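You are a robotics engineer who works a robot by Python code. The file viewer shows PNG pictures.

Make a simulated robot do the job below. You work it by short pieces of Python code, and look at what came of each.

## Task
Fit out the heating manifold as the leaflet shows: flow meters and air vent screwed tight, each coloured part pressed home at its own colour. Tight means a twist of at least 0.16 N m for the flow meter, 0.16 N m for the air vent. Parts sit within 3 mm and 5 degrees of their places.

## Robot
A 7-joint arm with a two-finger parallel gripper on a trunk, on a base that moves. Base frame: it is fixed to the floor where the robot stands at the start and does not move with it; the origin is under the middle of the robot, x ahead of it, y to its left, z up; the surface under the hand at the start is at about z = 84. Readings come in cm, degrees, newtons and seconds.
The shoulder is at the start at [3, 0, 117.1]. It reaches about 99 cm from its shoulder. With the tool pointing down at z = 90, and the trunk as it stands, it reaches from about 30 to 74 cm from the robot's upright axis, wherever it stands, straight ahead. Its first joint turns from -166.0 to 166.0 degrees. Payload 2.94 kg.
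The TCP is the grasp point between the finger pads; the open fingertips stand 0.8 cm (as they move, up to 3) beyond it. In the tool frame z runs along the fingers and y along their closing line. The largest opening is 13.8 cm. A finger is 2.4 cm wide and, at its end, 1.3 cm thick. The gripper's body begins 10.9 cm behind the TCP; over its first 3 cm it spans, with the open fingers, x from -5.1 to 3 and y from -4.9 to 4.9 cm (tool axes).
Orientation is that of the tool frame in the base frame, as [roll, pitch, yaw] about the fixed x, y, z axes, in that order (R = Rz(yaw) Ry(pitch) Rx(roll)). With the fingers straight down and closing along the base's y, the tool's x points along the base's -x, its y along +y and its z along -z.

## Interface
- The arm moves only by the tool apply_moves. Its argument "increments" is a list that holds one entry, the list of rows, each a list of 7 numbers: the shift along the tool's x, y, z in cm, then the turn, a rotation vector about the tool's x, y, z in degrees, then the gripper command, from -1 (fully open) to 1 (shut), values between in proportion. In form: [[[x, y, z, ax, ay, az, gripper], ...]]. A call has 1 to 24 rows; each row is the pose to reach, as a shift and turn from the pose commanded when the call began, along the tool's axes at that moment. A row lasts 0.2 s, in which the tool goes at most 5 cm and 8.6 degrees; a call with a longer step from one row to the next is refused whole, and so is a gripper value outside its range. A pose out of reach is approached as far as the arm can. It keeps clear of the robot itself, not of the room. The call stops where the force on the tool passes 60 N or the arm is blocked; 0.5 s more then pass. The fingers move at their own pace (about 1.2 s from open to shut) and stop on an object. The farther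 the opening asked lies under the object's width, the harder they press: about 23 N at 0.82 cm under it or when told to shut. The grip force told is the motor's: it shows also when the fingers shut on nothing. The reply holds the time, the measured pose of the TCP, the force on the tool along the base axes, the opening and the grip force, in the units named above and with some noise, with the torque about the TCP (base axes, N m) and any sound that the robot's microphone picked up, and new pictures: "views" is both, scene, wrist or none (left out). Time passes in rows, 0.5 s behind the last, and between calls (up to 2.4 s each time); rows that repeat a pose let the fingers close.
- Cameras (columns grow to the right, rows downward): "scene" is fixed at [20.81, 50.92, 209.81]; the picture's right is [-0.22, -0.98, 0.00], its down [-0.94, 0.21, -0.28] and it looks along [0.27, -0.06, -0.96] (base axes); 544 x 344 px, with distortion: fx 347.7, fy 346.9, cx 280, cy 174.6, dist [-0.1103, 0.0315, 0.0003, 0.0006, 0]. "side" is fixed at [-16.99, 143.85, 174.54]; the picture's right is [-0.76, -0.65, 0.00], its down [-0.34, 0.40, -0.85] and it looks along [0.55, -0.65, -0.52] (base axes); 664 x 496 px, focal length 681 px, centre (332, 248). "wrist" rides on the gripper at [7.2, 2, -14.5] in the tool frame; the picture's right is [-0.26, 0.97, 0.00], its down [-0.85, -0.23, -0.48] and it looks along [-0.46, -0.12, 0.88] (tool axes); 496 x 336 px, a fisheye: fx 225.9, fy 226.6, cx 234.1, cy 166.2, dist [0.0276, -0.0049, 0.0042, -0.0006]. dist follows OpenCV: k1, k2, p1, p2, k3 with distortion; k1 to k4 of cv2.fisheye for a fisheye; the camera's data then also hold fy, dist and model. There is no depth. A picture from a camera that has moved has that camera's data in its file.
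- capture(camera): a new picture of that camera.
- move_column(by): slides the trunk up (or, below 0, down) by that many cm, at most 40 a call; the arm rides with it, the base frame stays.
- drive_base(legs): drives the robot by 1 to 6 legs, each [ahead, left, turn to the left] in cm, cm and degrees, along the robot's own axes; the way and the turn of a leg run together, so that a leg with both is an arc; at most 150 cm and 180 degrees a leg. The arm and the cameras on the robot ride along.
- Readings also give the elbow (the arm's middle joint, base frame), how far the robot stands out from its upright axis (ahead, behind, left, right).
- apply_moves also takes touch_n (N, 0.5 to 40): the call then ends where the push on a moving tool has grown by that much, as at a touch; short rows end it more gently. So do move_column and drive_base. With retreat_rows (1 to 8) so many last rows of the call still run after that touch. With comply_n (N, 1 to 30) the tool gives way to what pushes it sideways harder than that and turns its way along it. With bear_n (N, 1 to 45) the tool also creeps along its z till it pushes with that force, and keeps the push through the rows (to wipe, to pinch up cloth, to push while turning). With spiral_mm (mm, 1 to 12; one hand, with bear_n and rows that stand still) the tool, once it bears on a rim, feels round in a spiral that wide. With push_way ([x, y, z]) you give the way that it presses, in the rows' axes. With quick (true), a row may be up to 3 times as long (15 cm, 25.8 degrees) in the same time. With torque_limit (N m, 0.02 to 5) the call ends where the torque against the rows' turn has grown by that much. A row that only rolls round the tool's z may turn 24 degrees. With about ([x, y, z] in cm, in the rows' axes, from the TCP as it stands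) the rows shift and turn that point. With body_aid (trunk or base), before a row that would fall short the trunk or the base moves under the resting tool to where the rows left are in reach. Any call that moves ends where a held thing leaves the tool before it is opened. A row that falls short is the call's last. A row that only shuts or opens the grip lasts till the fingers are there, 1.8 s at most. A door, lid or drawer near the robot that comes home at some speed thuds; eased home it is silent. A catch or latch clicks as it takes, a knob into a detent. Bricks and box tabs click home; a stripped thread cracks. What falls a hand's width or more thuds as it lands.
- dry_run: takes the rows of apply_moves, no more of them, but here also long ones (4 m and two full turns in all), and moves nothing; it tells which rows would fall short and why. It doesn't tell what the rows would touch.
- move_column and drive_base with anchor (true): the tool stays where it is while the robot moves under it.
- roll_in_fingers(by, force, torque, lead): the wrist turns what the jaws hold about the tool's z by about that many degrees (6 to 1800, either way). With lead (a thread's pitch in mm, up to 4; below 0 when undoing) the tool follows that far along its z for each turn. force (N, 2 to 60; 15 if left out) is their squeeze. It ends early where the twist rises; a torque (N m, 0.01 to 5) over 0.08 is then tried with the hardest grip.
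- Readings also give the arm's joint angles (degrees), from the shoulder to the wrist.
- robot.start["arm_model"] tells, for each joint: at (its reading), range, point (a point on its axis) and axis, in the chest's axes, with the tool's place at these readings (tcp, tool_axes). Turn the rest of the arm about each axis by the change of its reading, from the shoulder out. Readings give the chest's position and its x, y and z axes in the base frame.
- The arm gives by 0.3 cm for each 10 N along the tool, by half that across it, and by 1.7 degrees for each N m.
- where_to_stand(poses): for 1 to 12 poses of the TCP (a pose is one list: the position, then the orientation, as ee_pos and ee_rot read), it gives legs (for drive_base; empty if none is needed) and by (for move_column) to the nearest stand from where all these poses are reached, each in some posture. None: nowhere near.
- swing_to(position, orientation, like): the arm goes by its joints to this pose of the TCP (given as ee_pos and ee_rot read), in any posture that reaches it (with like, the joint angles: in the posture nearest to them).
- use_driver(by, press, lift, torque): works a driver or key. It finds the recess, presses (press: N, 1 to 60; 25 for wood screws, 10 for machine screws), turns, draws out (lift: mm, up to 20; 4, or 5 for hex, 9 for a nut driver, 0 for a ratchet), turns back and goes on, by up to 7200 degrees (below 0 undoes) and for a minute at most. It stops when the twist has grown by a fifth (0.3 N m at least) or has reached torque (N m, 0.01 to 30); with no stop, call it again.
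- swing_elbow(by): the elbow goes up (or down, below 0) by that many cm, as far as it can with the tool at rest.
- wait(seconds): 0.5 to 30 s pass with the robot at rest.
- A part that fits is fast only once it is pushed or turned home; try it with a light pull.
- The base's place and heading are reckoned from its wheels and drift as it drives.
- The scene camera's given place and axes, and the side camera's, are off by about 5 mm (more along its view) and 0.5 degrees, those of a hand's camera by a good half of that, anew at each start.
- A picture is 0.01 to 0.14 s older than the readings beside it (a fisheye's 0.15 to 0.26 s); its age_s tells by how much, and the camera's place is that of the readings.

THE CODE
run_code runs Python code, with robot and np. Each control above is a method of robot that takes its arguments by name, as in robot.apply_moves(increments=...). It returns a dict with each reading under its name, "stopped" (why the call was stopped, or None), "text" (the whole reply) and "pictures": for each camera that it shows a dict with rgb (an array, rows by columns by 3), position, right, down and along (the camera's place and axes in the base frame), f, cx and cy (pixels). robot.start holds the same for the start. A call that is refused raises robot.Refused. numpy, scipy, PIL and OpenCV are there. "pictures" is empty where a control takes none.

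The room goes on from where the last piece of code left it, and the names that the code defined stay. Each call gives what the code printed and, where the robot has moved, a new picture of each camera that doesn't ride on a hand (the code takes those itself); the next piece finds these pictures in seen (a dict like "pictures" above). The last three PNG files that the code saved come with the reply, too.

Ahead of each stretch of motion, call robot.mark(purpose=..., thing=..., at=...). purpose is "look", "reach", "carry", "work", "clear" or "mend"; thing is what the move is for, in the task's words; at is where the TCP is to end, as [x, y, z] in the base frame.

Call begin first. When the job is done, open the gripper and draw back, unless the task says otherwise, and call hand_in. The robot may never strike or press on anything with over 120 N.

Request:
begin()

```text
The code runs in /workdir/runs/start0.
t: 0.0
ee_pos: [46.64, -7.48, 121.6]
ee_rot: [180.0, 0.1, 180.0]
ft_force: [0.1, -0.2, -0.2]
ft_torque: [0.0, -0.02, 0.01]
width: 13.8
gripper_force: 0.1
joint angles: [12.2, 9.3, 2.8, 91.6, -0.5, 79.0, -9.4]
elbow: [12.04, -1.64, 151.87]
trunk travel left (down, up): [-39.2, 6.2]
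robot x, y, heading: [0.05, -0.04, -0.3]
stands out: [51.7, 28.3, 28.3, 28.3]
chest position: [0.02, 0.06, 117.13]
chest axes: [[1.0, 0.0, 0.0], [0.0, 1.0, 0.0], [0.0, 0.0, 1.0]]
at 0 s; pictures: scene, side
```

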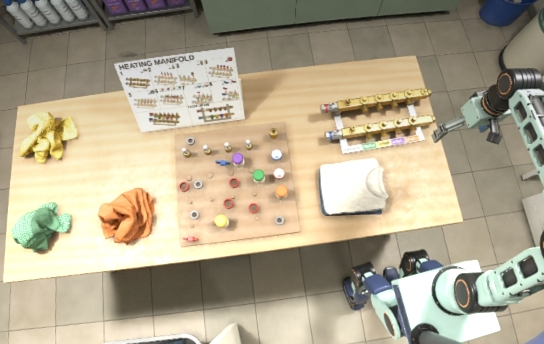

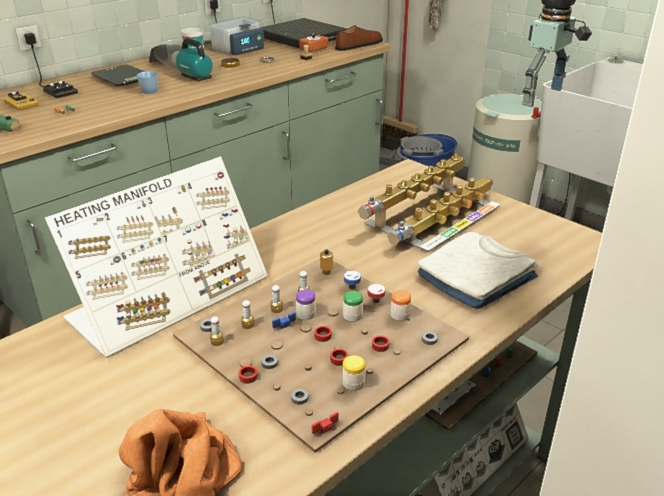

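```python
import cv2, json
from PIL import Image
S=robot.start
for k,v in S.items():
    if k not in('pictures',): print(k, ':', v)
for k,p in S['pictures'].items():
    print(k,{a:(b if a!='rgb' else b.shape) for a,b in p.items()})
def save(img,name,scale=1,box=None):
    if box is not None:
        img=img[box[1]:box[3],box[0]:box[2]]
    im=cv2.resize(img,None,fx=scale,fy=scale,interpolation=cv2.INTER_CUBIC)
    Image.fromarray(im).save(name)
w=robot.capture(camera='wrist')
print(w.keys())
save(S['pictures']['side']['rgb'],'a.png',5,(35,145,280,365))
save(S['pictures']['scene']['rgb'],'b.png',7,(105,40,255,140))
save(w['pictures']['wrist']['rgb'],'c.png',2)
```

```text
stopped : None
text : t: 0.0
ee_pos: [46.64, -7.48, 121.6]
ee_rot: [180.0, 0.1, 180.0]
ft_force: [0.1, -0.2, -0.2]
ft_torque: [0.0, -0.02, 0.01]
width: 13.8
gripper_force: 0.1
joint angles: [12.2, 9.3, 2.8, 91.6, -0.5, 79.0, -9.4]
elbow: [12.04, -1.64, 151.87]
trunk travel left (down, up): [-39.2, 6.2]
robot x, y, heading: [0.05, -0.04, -0.3]
stands out: [51.7, 28.3, 28.3, 28.3]
chest position: [0.02, 0.06, 117.13]
chest axes: [[1.0, 0.0, 0.0], [0.0, 1.0, 0.0], [0.0, 0.0, 1.0]]
t : 0.0
ee_pos : [46.64, -7.48, 121.6]
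ee_rot : [180.0, 0.1, 180.0]
ft_force : [0.1, -0.2, -0.2]
ft_torque : [0.0, -0.02, 0.01]
width : 13.8
gripper_force : 0.1
joint angles : [12.2, 9.3, 2.8, 91.6, -0.5, 79.0, -9.4]
elbow : [12.04, -1.64, 151.87]
trunk travel left (down, up) : [-39.2, 6.2]
robot x, y, heading : [0.05, -0.04, -0.3]
stands out : [51.7, 28.3, 28.3, 28.3]
chest position : [0.02, 0.06, 117.13]
chest axes : [[1.0, 0.0, 0.0], [0.0, 1.0, 0.0], [0.0, 0.0, 1.0]]
arm_model : {'at': [12.22, 9.33, 2.82, 91.63, -0.46, 79.05, -9.36], 'range': [[-164.0, 164.0], [-84.0, 118.0], [-147.0, 147.0], [2.0, 147.0], [-164.0, 164.0], [-115.0, 115.0], [-172.0, 172.0]], 'point': [[3.0, 0.0, -14.0], [3.0, 0.0, 0.0], [4.71, -0.37, 10.66], [12.04, -1.79, 34.97], [23.52, -3.71, 36.2], [46.58, -7.51, 31.68], [46.58, -7.51, 24.68]], 'axis': [[0.0, 0.0, -1.0], [0.2117, 0.9773, 0.0], [0.1585, -0.0343, 0.9868], [0.1641, 0.9864, 0.008], [0.9687, -0.1596, -0.19], [0.1626, 0.9867, 0.0], [0.0, 0.0, -1.0]], 'slides': [False, False, False, False, False, False, False], 'tcp': [46.58, -7.5, 4.48], 'tool_axes': [[-1.0, 0.0, 0.0], [0.0, 1.0, 0.0], [0.0, 0.0, -1.0]]}
scene {'position': array([ 20.81,  50.92, 209.81]), 'right': array([-0.221 , -0.9753,  0.    ]), 'down': array([-0.9359,  0.2121, -0.2811]), 'along': array([ 0.2742, -0.0621, -0.9597]), 'f': 347.7, 'cx': 280.0, 'cy': 174.6, 'fy': 346.9, 'dist': array([-0.1103,  0.0315,  0.0003,  0.0006,  0.    ]), 'model': 'radial', 'age_s': 0.082, 'rgb': (344, 544, 3)}
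wrist {'position': array([ 39.49,  -5.54, 136.12]), 'right': array([2.632e-01, 9.648e-01, 6.000e-04]), 'down': array([ 0.8491, -0.2318,  0.4747]), 'along': array([ 0.4581, -0.1245, -0.8801]), 'f': 225.9, 'cx': 234.1, 'cy': 166.2, 'fy': 226.6, 'dist': array([ 0.0276, -0.0049,  0.0042, -0.0006]), 'model': 'fisheye', 'age_s': 0.228, 'rgb': (336, 496, 3)}
side {'position': array([-16.99, 143.85, 174.54]), 'right': array([-0.7585, -0.6516,  0.    ]), 'down': array([-0.3419,  0.398 , -0.8513]), 'along': array([ 0.5547, -0.6457, -0.5248]), 'f': 681.4, 'cx': 332.0, 'cy': 248.0, 'age_s': 0.08, 'rgb': (496, 664, 3)}
dict_keys(['stopped', 'text', 'taken', 'pictures'])
at 0 s; pictures: a.png, b.png, c.png
```

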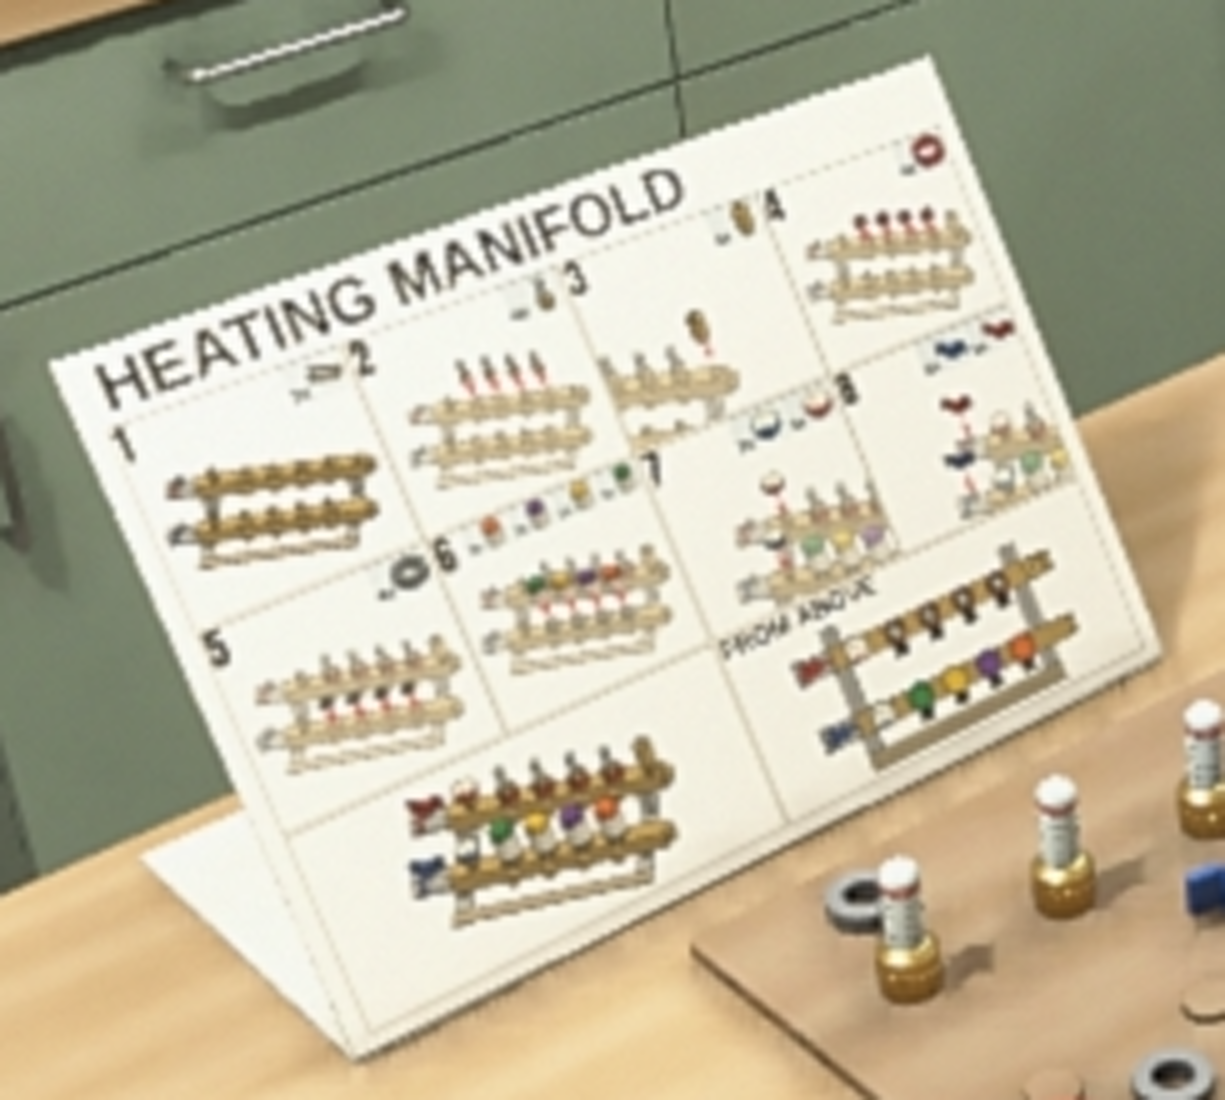

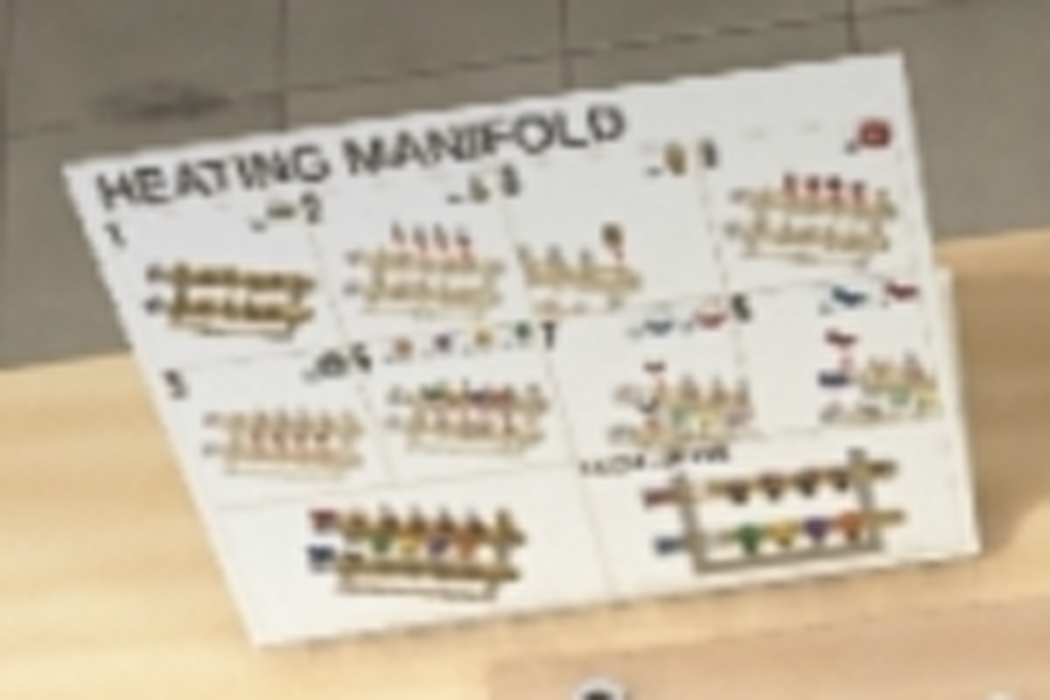

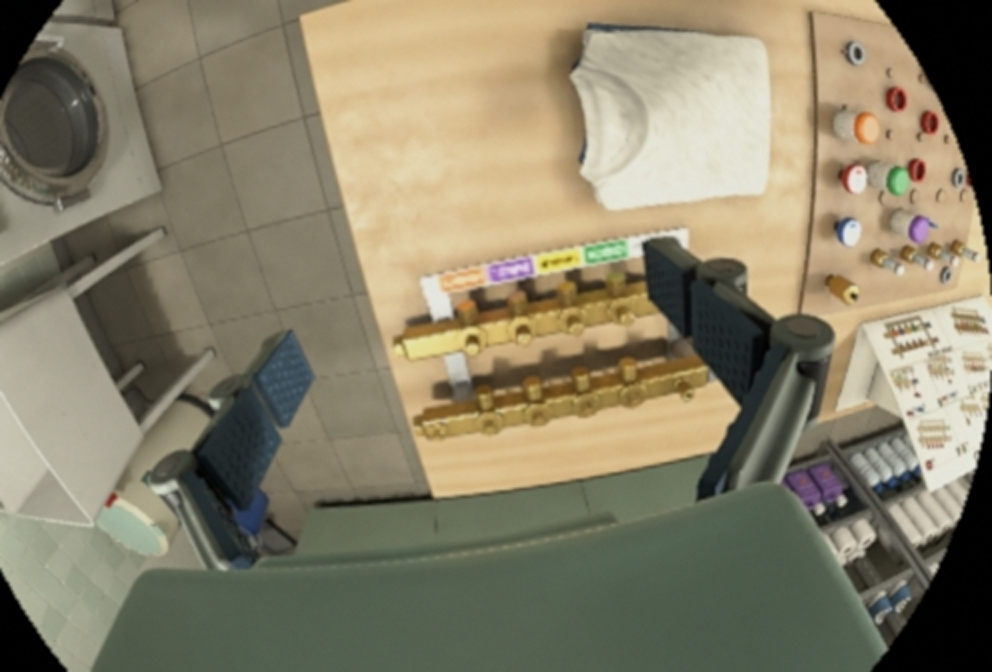

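```python
def cap(cam,n=1):
    ims=[]
    for i in range(n):
        p=robot.capture(camera=cam)['pictures'][cam]
        ims.append(p['rgb'].astype(np.float32))
    p=dict(p); p['rgb']=np.clip(np.mean(ims,0)+0.5,0,255).astype(np.uint8); p['f32']=np.mean(ims,0)
    return p
def save(img,name,scale=1,box=None):
    if box is not None:
        img=img[box[1]:box[3],box[0]:box[2]]
    im=cv2.resize(img,None,fx=scale,fy=scale,interpolation=cv2.INTER_LANCZOS4)
    Image.fromarray(im).save(name)
side0=cap('side',12); scene0=cap('scene',12); wr0=cap('wrist',12)
save(side0['rgb'],'a.png',5,(170,235,480,455))
save(side0['rgb'],'b.png',8,(350,140,515,260))
save(scene0['rgb'],'c.png',9,(165,115,310,255))
```

```text
at 0 s; pictures: a.png, b.png, c.png
```

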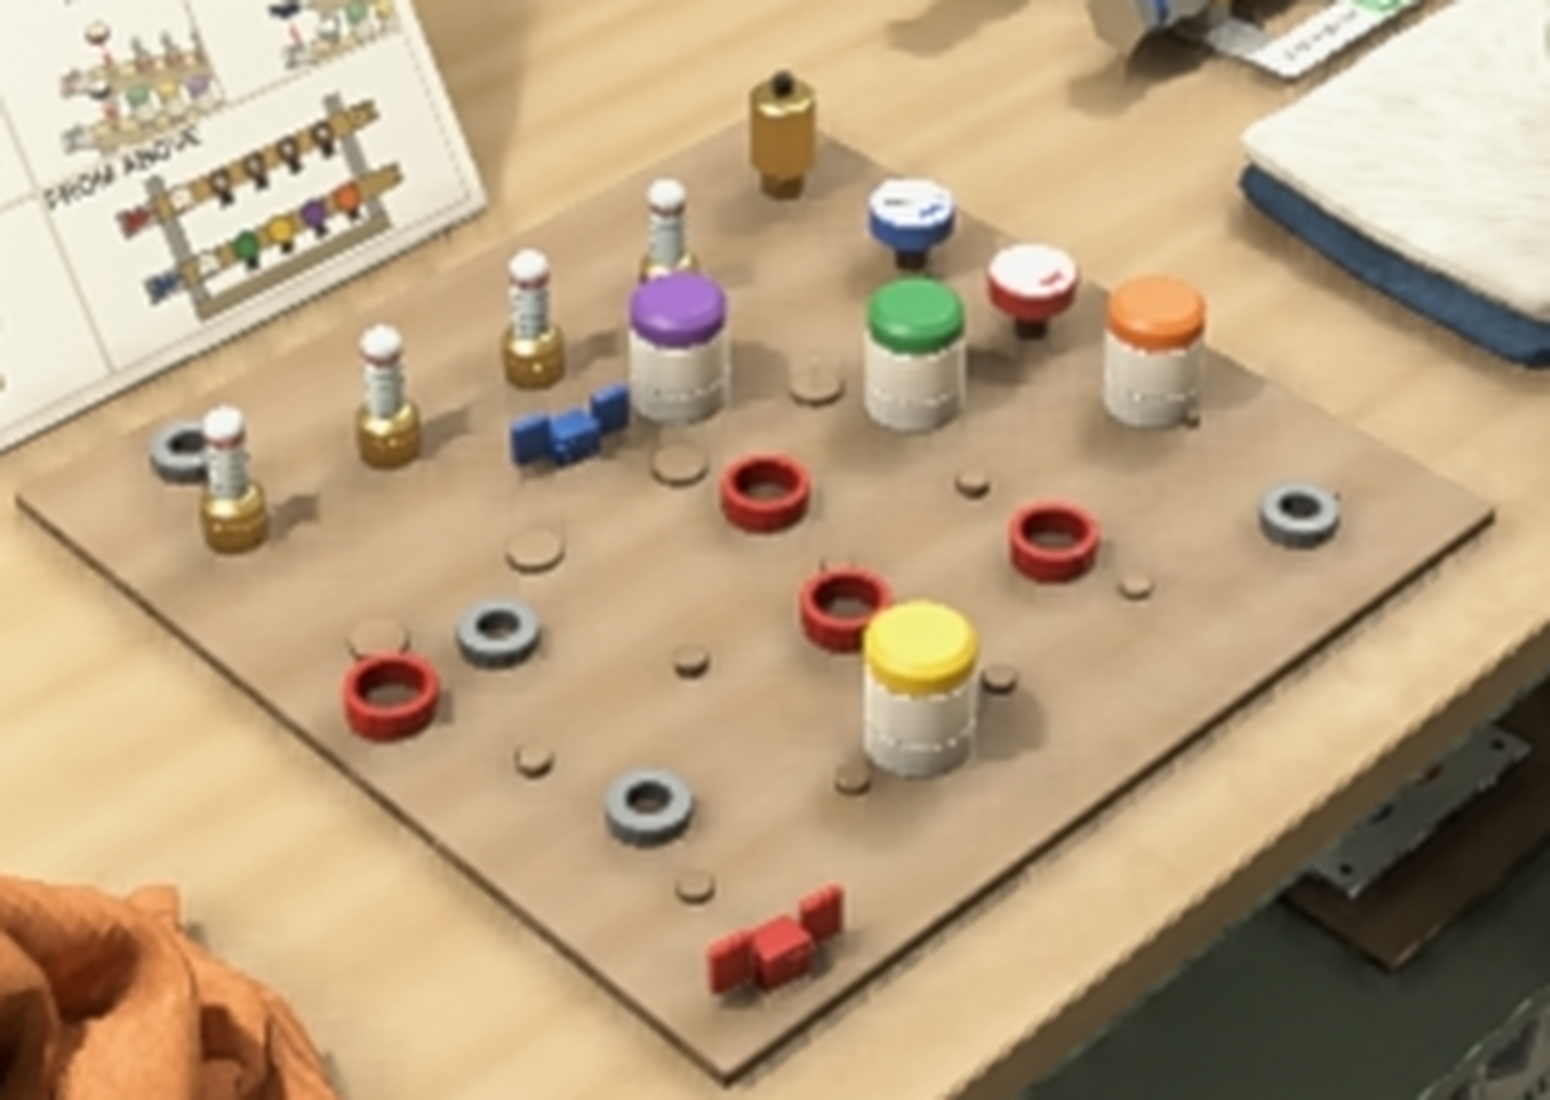

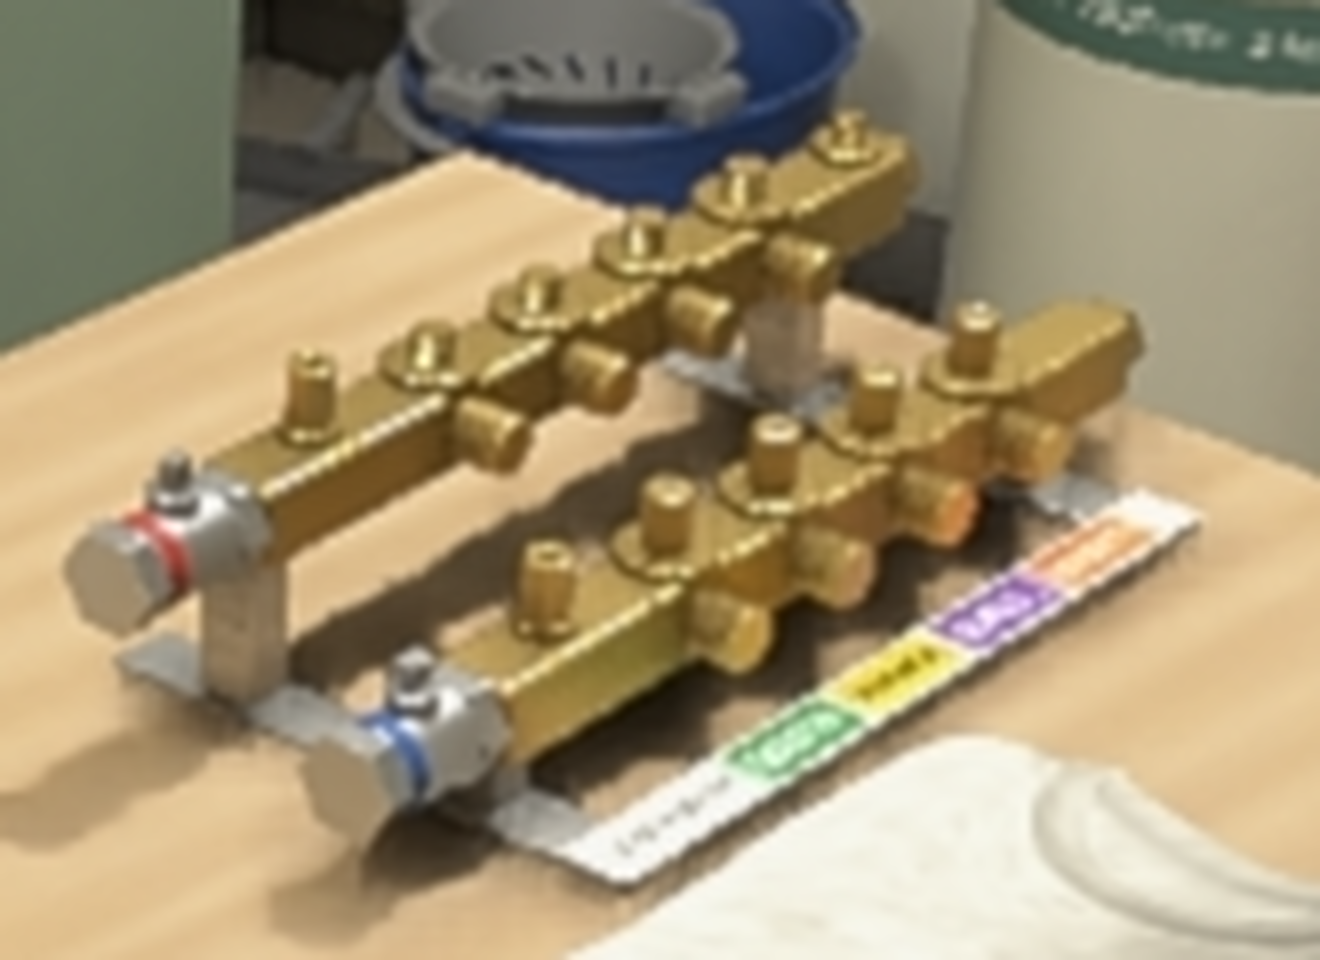

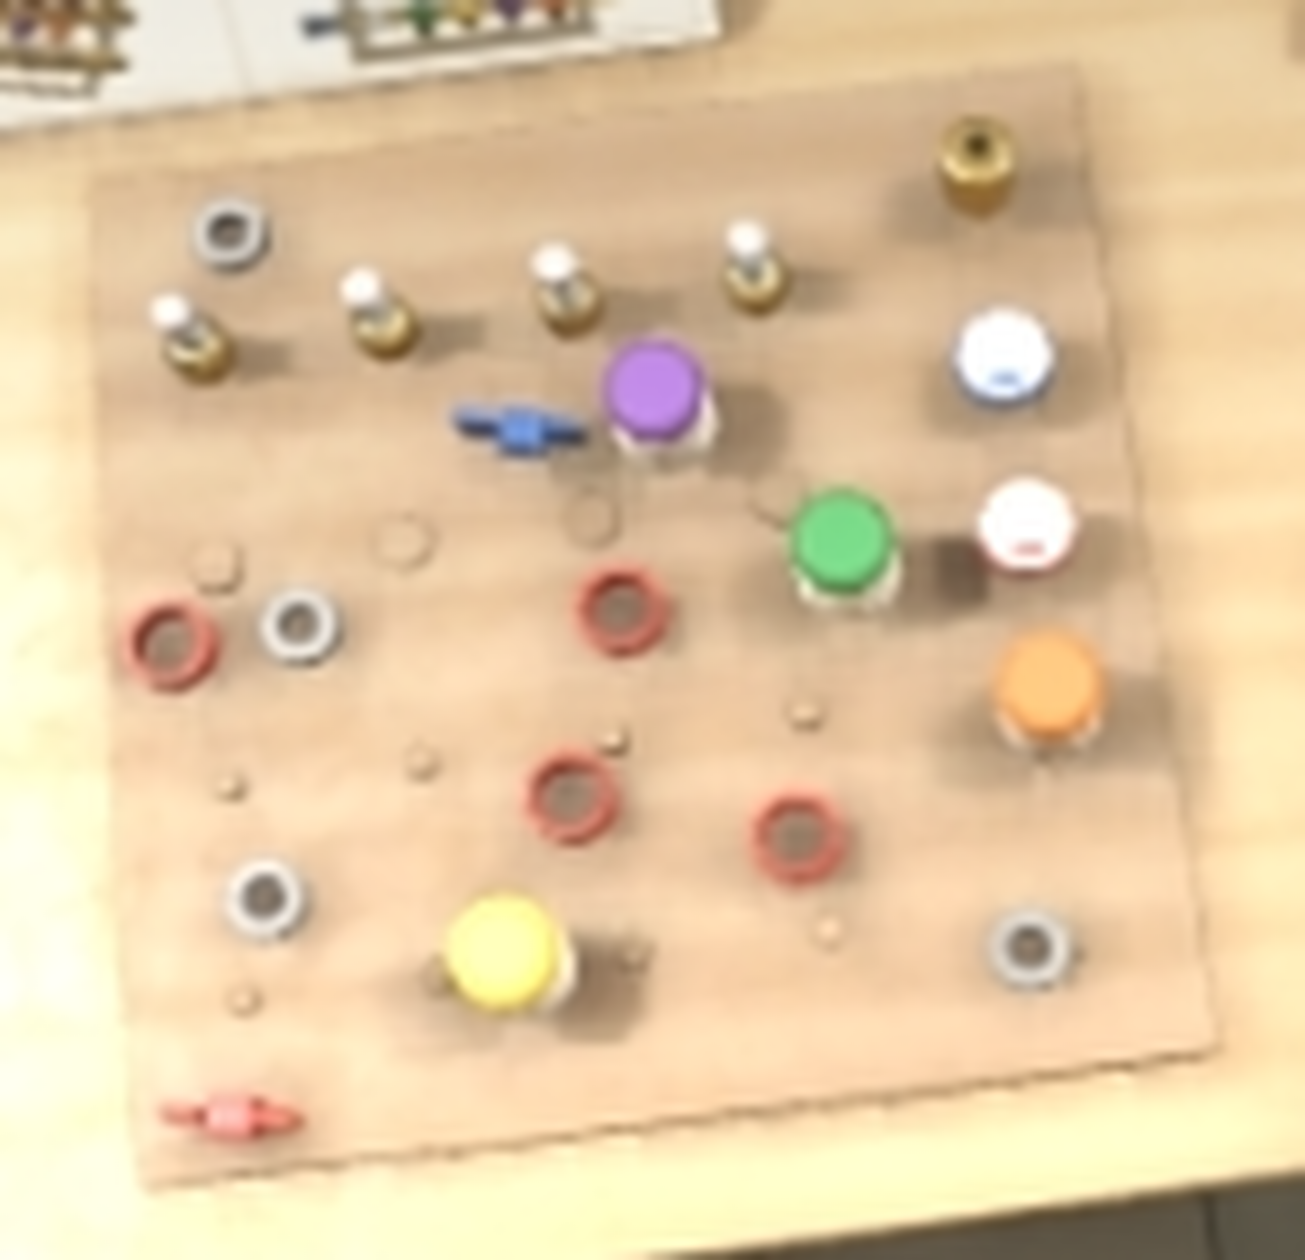

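```python
side0=cap('side',30)
# rectify the leaflet
src=np.float32([[45,217],[221,156],[267.5,277],[106.5,356]])
dst=np.float32([[0,0],[1600,0],[1600,1130],[0,1130]])
H=cv2.getPerspectiveTransform(src,dst)
im=cv2.warpPerspective(side0['rgb'],H,(1600,1130),flags=cv2.INTER_LANCZOS4)
Image.fromarray(im).save('a.png')
save(scene0['rgb'],'b.png',10,(310,80,445,165))
save(wr0['rgb'],'c.png',7,(185,105,370,230))
```

```text
at 0 s; pictures: a.png, b.png, c.png
```

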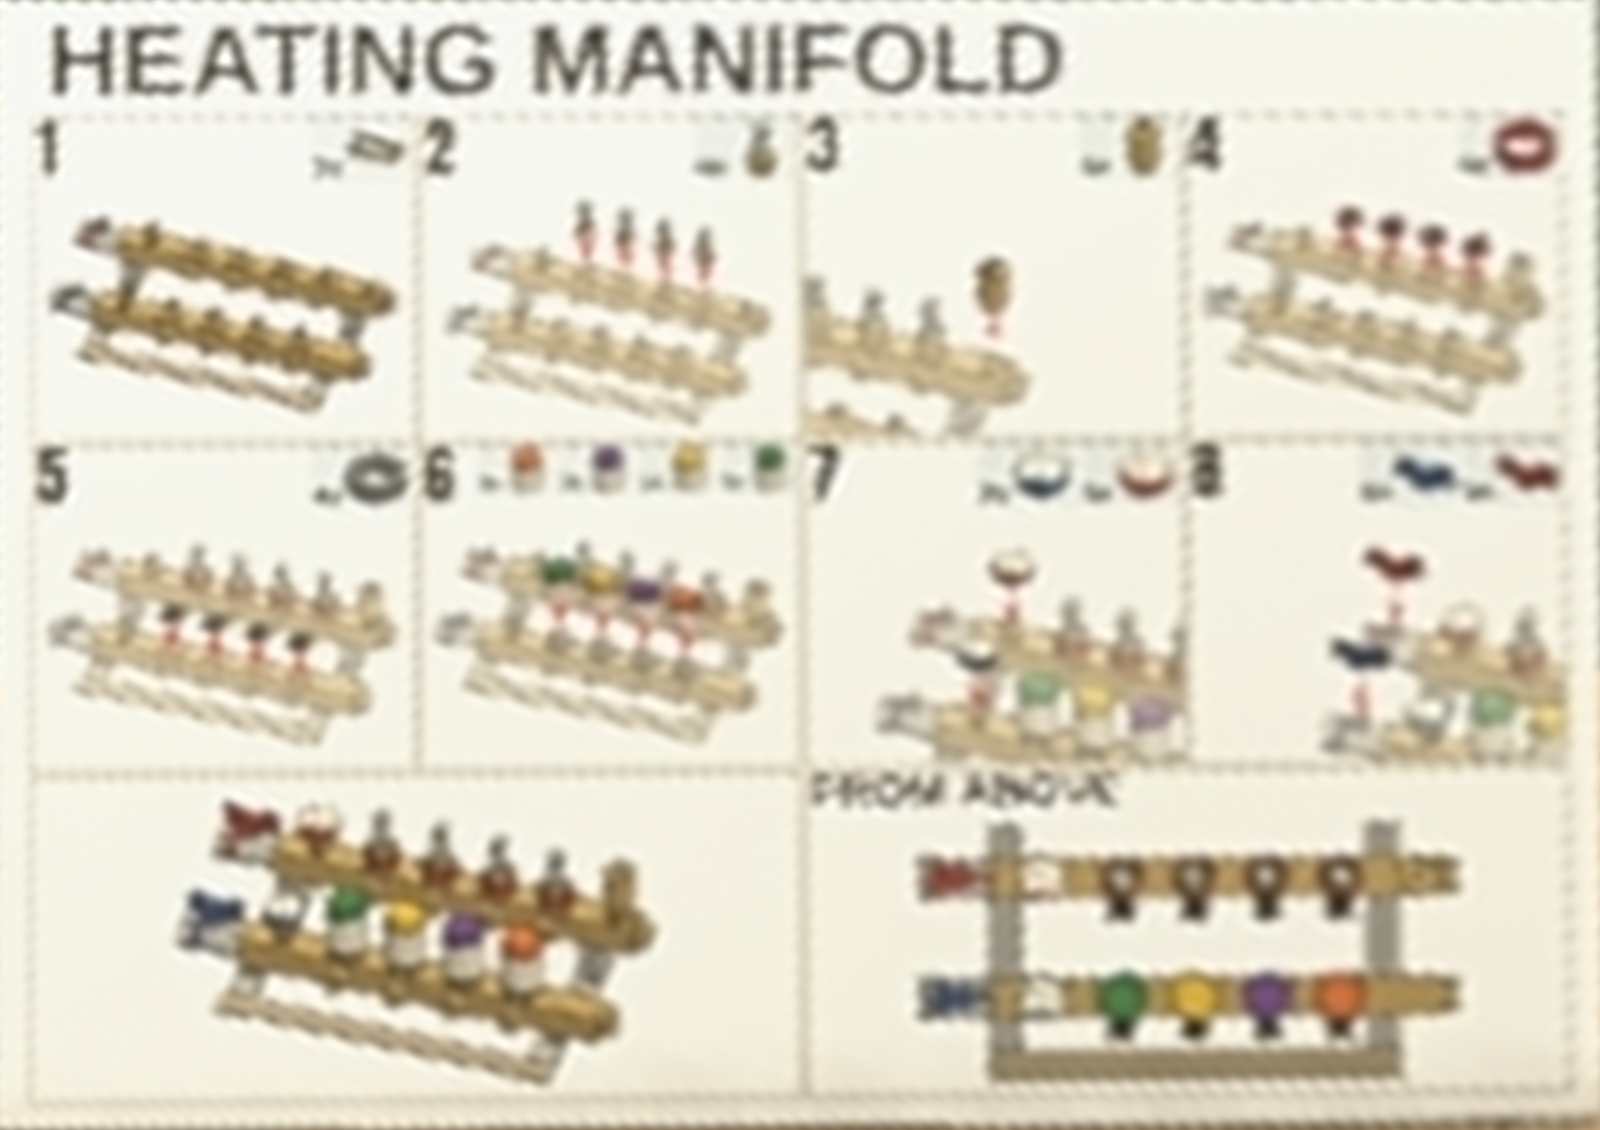

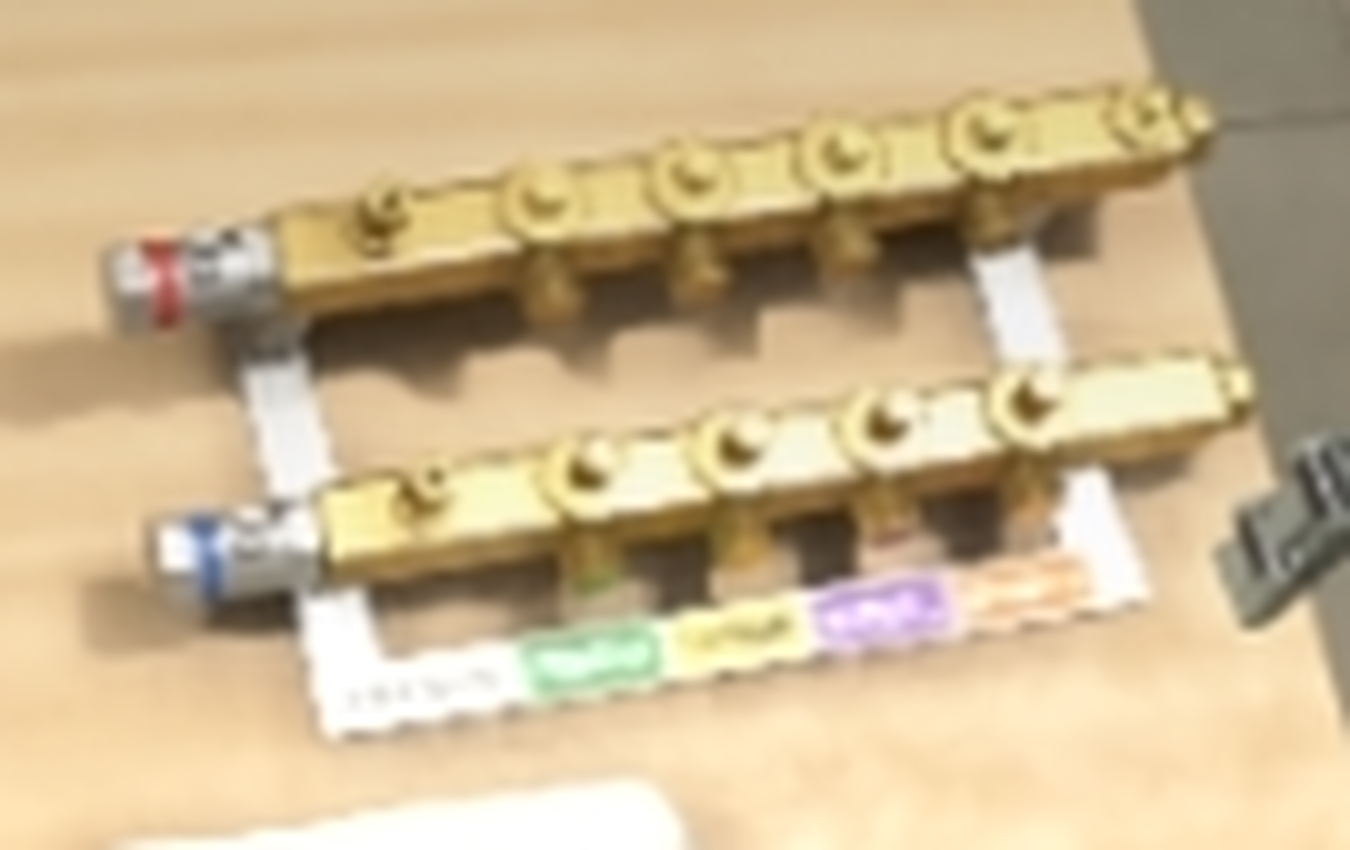

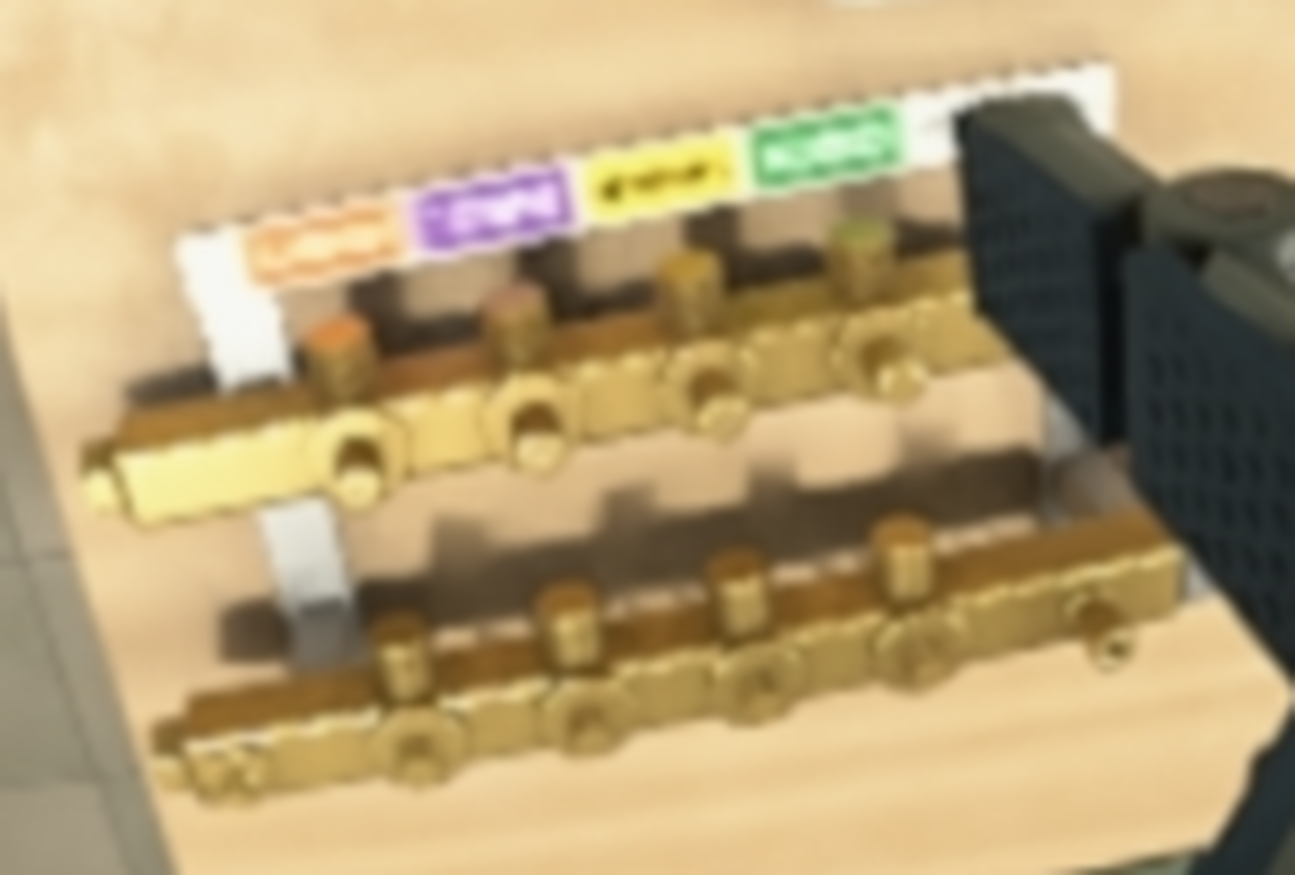

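```python
from scipy.spatial.transform import Rotation as Ro
from scipy.optimize import least_squares
np.set_printoptions(precision=2,suppress=True,linewidth=160)
def camR(p):
    R=np.stack([p['right'],p['down'],p['along']],1)
    u,s,vt=np.linalg.svd(R); return u@vt
def proj(p,X):
    X=np.atleast_2d(np.array(X,float))
    c=(X-p['position'])@camR(p)
    f=p['f']; fy=p.get('fy',f); m=p.get('model')
    if m=='fisheye':
        r=np.hypot(c[:,0],c[:,1])+1e-12; th=np.arctan2(r,c[:,2]); k=p['dist']
        td=th*(1+k[0]*th**2+k[1]*th**4+k[2]*th**6+k[3]*th**8)
        x=c[:,0]/r*td; y=c[:,1]/r*td
    else:
        x=c[:,0]/c[:,2]; y=c[:,1]/c[:,2]
        if m=='radial':
            k1,k2,p1,p2,k3=p['dist']; r2=x*x+y*y; g=1+k1*r2+k2*r2**2+k3*r2**3
            x,y=x*g+2*p1*x*y+p2*(r2+2*x*x), y*g+p1*(r2+2*y*y)+2*p2*x*y
    return np.stack([f*x+p['cx'],fy*y+p['cy']],1)
def ray(p,uv):
    uv=np.atleast_2d(np.array(uv,float))
    f=p['f']; fy=p.get('fy',f); m=p.get('model')
    x=(uv[:,0]-p['cx'])/f; y=(uv[:,1]-p['cy'])/fy
    if m=='fisheye':
        td=np.hypot(x,y)+1e-12; th=td.copy(); k=p['dist']
        for i in range(20): th=td/(1+k[0]*th**2+k[1]*th**4+k[2]*th**6+k[3]*th**8)
        d=np.stack([x/td*np.sin(th),y/td*np.sin(th),np.cos(th)],1)
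    else:
        if m=='radial':
            k1,k2,p1,p2,k3=p['dist']; x0,y0=x.copy(),y.copy()
            for i in range(30):
                r2=x*x+y*y; g=1+k1*r2+k2*r2**2+k3*r2**3
                x,y=(x0-2*p1*x*y-p2*(r2+2*x*x))/g,(y0-p1*(r2+2*y*y)-2*p2*x*y)/g
        d=np.stack([x,y,np.ones_like(x)],1); d/=np.linalg.norm(d,axis=1)[:,None]
    return d@camR(p).T
def onz(p,uv,z):
    d=ray(p,uv); t=(z-p['position'][2])/d[:,2]; return np.squeeze(p['position']+d*t[:,None])
def tri(obs):
    A=np.zeros((3,3));b=np.zeros(3)
    for p,uv in obs:
        d=ray(p,uv)[0]; M=np.eye(3)-np.outer(d,d); A+=M; b+=M@p['position']
    X=np.linalg.solve(A,b)
    return X,[proj(p,X)[0]-uv for p,uv in obs]
def unz(pt,scale,box): return np.array([(pt[0]+0.5)/scale-0.5+box[0],(pt[1]+0.5)/scale-0.5+box[1]])
sd=lambda *a: unz(a,5,(170,235)); sdm=lambda *a: unz(a,8,(350,140))
sc=lambda *a: unz(a,9,(165,115)); scm=lambda *a: unz(a,10,(310,80)); wm=lambda *a: unz(a,7,(185,105))
P={ # name: side, scene, wrist
'fm1':(sd(224,420),sc(171,311),None),'fm2':(sd(381,339),sc(362,286),None),'fm3':(sd(529,265),sc(553,261),None),'fm4':(sd(666,192),sc(746,238),None),
'vent':(sd(783,78),sc(977,145),None),
'thB':(sd(912,203),sc(1004,353),None),'thR':(sd(1033,269),sc(1026,521),None),
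'purple':(sd(678,298),sc(653,387),None),'green':(sd(915,303),sc(842,536),None),'orange':(sd(1156,301),sc(1050,680),None),'yellow':(sd(921,632),sc(502,950),None),
'r1':(sd(391,683),sc(170,644),None),'r2':(sd(765,481),sc(621,609),None),'r3':(sd(846,595),sc(571,796),None),'r4':(sd(1054,529),sc(798,837),None),
'g1':(sd(190,443),sc(229,231),None),'g2':(sd(499,624),sc(298,623),None),'g3':(sd(649,797),sc(264,896),None),'g4':(sd(1299,506),sc(1029,946),None),
'hB':(sd(573,424),sc(521,429),None),'hR':(sd(781,936),sc(229,1114),None),
'c1':(sd(17,497),sc(88,178),None),'c2':(sd(727,1078),sc(146,1187),None),'c3':(sd(1494,512),sc(1220,1049),None),
'sB1':(sdm(668,488),scm(601,463),wm(901,378)),'sB2':(sdm(776,429),scm(752,438),wm(721,412)),'sB3':(sdm(880,376),scm(900,412),wm(538,448)),'sB4':(sdm(978,313),scm(1046,390),wm(360,484)),
'wR':(sdm(312,362),scm(392,201),wm(1113,649)),'wB':(sdm(549,553),scm(431,482),None),
'stR':(sdm(176,459),scm(229,240),None),'stB':(sdm(412,657),scm(272,522),None),
'lab1':(sdm(626,884),scm(328,738),wm(1112,64)),'lab2':(sdm(1203,517),scm(1150,597),wm(178,236)),
'sR1':(sdm(432,328),scm(549,192),None),'sR2':(sdm(540,273),scm(701,168),None),'sR3':(sdm(645,216),scm(850,145),None),'sR4':(sdm(745,165),scm(997,123),None),'sV':(sdm(850,118),scm(1157,104),None),
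}
X0={}
for k,(a,b,c) in P.items():
    obs=[(side0,a),(scene0,b)]+([(wr0,c)] if c is not None else [])
    X,e=tri(obs); X0[k]=X; print(k,X,*e)
```

```text
fm1 [72.68 75.91 89.91] [0.37 0.18] [-0.15 -0.17]
fm2 [71.95 67.95 89.91] [0.25 0.11] [-0.1  -0.12]
fm3 [71.21 60.01 89.85] [-0.08 -0.04] [0.03 0.04]
fm4 [70.43 52.07 89.94] [0.09 0.04] [-0.04 -0.05]
vent [72.23 41.96 90.42] [0.33 0.13] [-0.14 -0.17]
thB [64.   42.6  87.36] [-0.16 -0.06] [0.07 0.08]
thR [56.59 43.29 87.46] [-0.47 -0.16] [0.19 0.24]
purple [65.12 57.05 89.3 ] [0.13 0.05] [-0.05 -0.06]
green [57.14 50.8  89.38] [-0.02 -0.01] [0.01 0.01]
orange [49.45 43.96 89.38] [-0.22 -0.07] [0.08 0.11]
yellow [43.59 67.1  89.43] [-0.17 -0.06] [0.06 0.07]
r1 [60.03 79.   85.33] [0.37 0.16] [-0.14 -0.16]
r2 [57.3  60.35 85.39] [0.08 0.03] [-0.03 -0.04]
r3 [49.98 63.79 85.52] [0.1  0.04] [-0.04 -0.05]
r4 [46.26 55.11 85.49] [-0.15 -0.05] [0.05 0.07]
g1 [77.89 73.92 84.94] [0.18 0.08] [-0.07 -0.08]
g2 [59.74 73.61 84.99] [-0.2  -0.08] [0.08 0.09]
g3 [48.68 76.8  84.94] [-0.33 -0.13] [0.12 0.14]
g4 [39.85 46.94 85.09] [-0.62 -0.17] [0.22 0.29]
hB [65.86 62.99 85.63] [0.03 0.01] [-0.01 -0.01]
hR [40.06 79.38 85.62] [-0.98 -0.36] [0.32 0.4 ]
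c1 [82.41 79.93 83.39] [-0.4 -0.2] [0.16 0.18]
c2 [38.42 83.81 83.28] [0.12 0.04] [-0.04 -0.05]
c3 [34.32 40.34 83.61] [-0.47 -0.11] [0.16 0.22]
sB1 [65.94  6.32 91.3 ] [0.91 0.73] [-0.03 -0.26] [0.51 0.79]
sB2 [65.71  0.22 91.14] [0.74 0.83] [ 0.24 -0.18] [0.75 0.9 ]
sB3 [65.54 -5.9  90.89] [0.33 0.69] [0.48 0.01] [0.81 0.8 ]
sB4 [ 65.17 -11.78  91.16] [0.5  0.88] [ 0.71 -0.17] [1.21 0.79]
wR [76.41 12.22 94.88] [0.38 0.17] [-0.19 -0.09] [-0.01  0.24]
wB [66.35 12.97 91.67] [0.11 0.03] [-0.05 -0.06]
stR [77.1  18.23 93.38] [1.07 0.39] [-0.49 -0.61]
stB [66.99 18.89 90.04] [1.3  0.41] [-0.57 -0.71]
lab1 [59.55 17.64 84.19] [ 0.35 -0.07] [-0.21  0.49] [-0.05  0.91]
lab2 [ 58.06 -16.55  83.82] [0.27 0.41] [0.55 0.79] [0.97 1.73]
sR1 [76.03  5.94 93.93] [0.34 0.11] [-0.16 -0.2 ]
sR2 [75.83 -0.1  93.85] [0.29 0.09] [-0.14 -0.17]
sR3 [75.49 -5.98 94.03] [0.23 0.07] [-0.11 -0.14]
sR4 [ 75.23 -11.95  94.  ] [0.19 0.05] [-0.09 -0.11]
sV [ 74.96 -18.66  93.63] [0.33 0.09] [-0.16 -0.2 ]
at 0 s; pictures: none, as the robot has not moved
```

```python
save(scene0['rgb'],'a.png',5,(300,40,544,344))
save(side0['rgb'],'b.png',3,(300,140,664,496))
for uv in [(18,107),(4,281),(463,220),(420,56),(300,243),(150,265)]:
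    print(uv,onz(scene0,uv,83.3))
for uv in [(408,159),(600,232),(350,452),(470,353)]:
    print(uv,onz(side0,uv,83.3))
print(robot.where_to_stand(poses=[[72.7,75.9,86,180,0,180],[76,6,95,180,0,180]]))
print(robot.where_to_stand(poses=[[70.4,52,86,180,0,180],[76,6,95,180,0,180]]))
print(robot.where_to_stand(poses=[[77.9,74,85,180,0,180]]))
print(robot.where_to_stand(poses=[[77,18,95,180,0,180],[75,-18.7,97,180,0,180]]))
```

```text
(18, 107) [111.57 146.07  83.3 ]
(4, 281) [ 39.36 152.13  83.3 ]
(463, 220) [ 24.35 -20.46  83.3 ]
(420, 56) [ 96.13 -28.66  83.3 ]
(300, 243) [30.29 41.4  83.3 ]
(150, 265) [34.17 95.88 83.3 ]
(408, 159) [ 96.58 -26.12  83.3 ]
(600, 232) [ 30.8  -20.89  83.3 ]
(350, 452) [33.6  80.21 83.3 ]
(470, 353) [31.47 44.2  83.3 ]
{'stopped': None, 'text': 'legs: None\nby: None', 'legs': None, 'by': None, 'pictures': {}}
{'stopped': None, 'text': 'legs: None\nby: None', 'legs': None, 'by': None, 'pictures': {}}
{'stopped': None, 'text': 'legs: None\nby: None', 'legs': None, 'by': None, 'pictures': {}}
{'stopped': None, 'text': 'legs: [[120.0, -7.5, 0.0]]\nby: 0.0', 'legs': [[120.0, -7.5, 0.0]], 'by': 0.0, 'pictures': {}}
at 0 s; pictures: scene, side, a.png, b.png
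```

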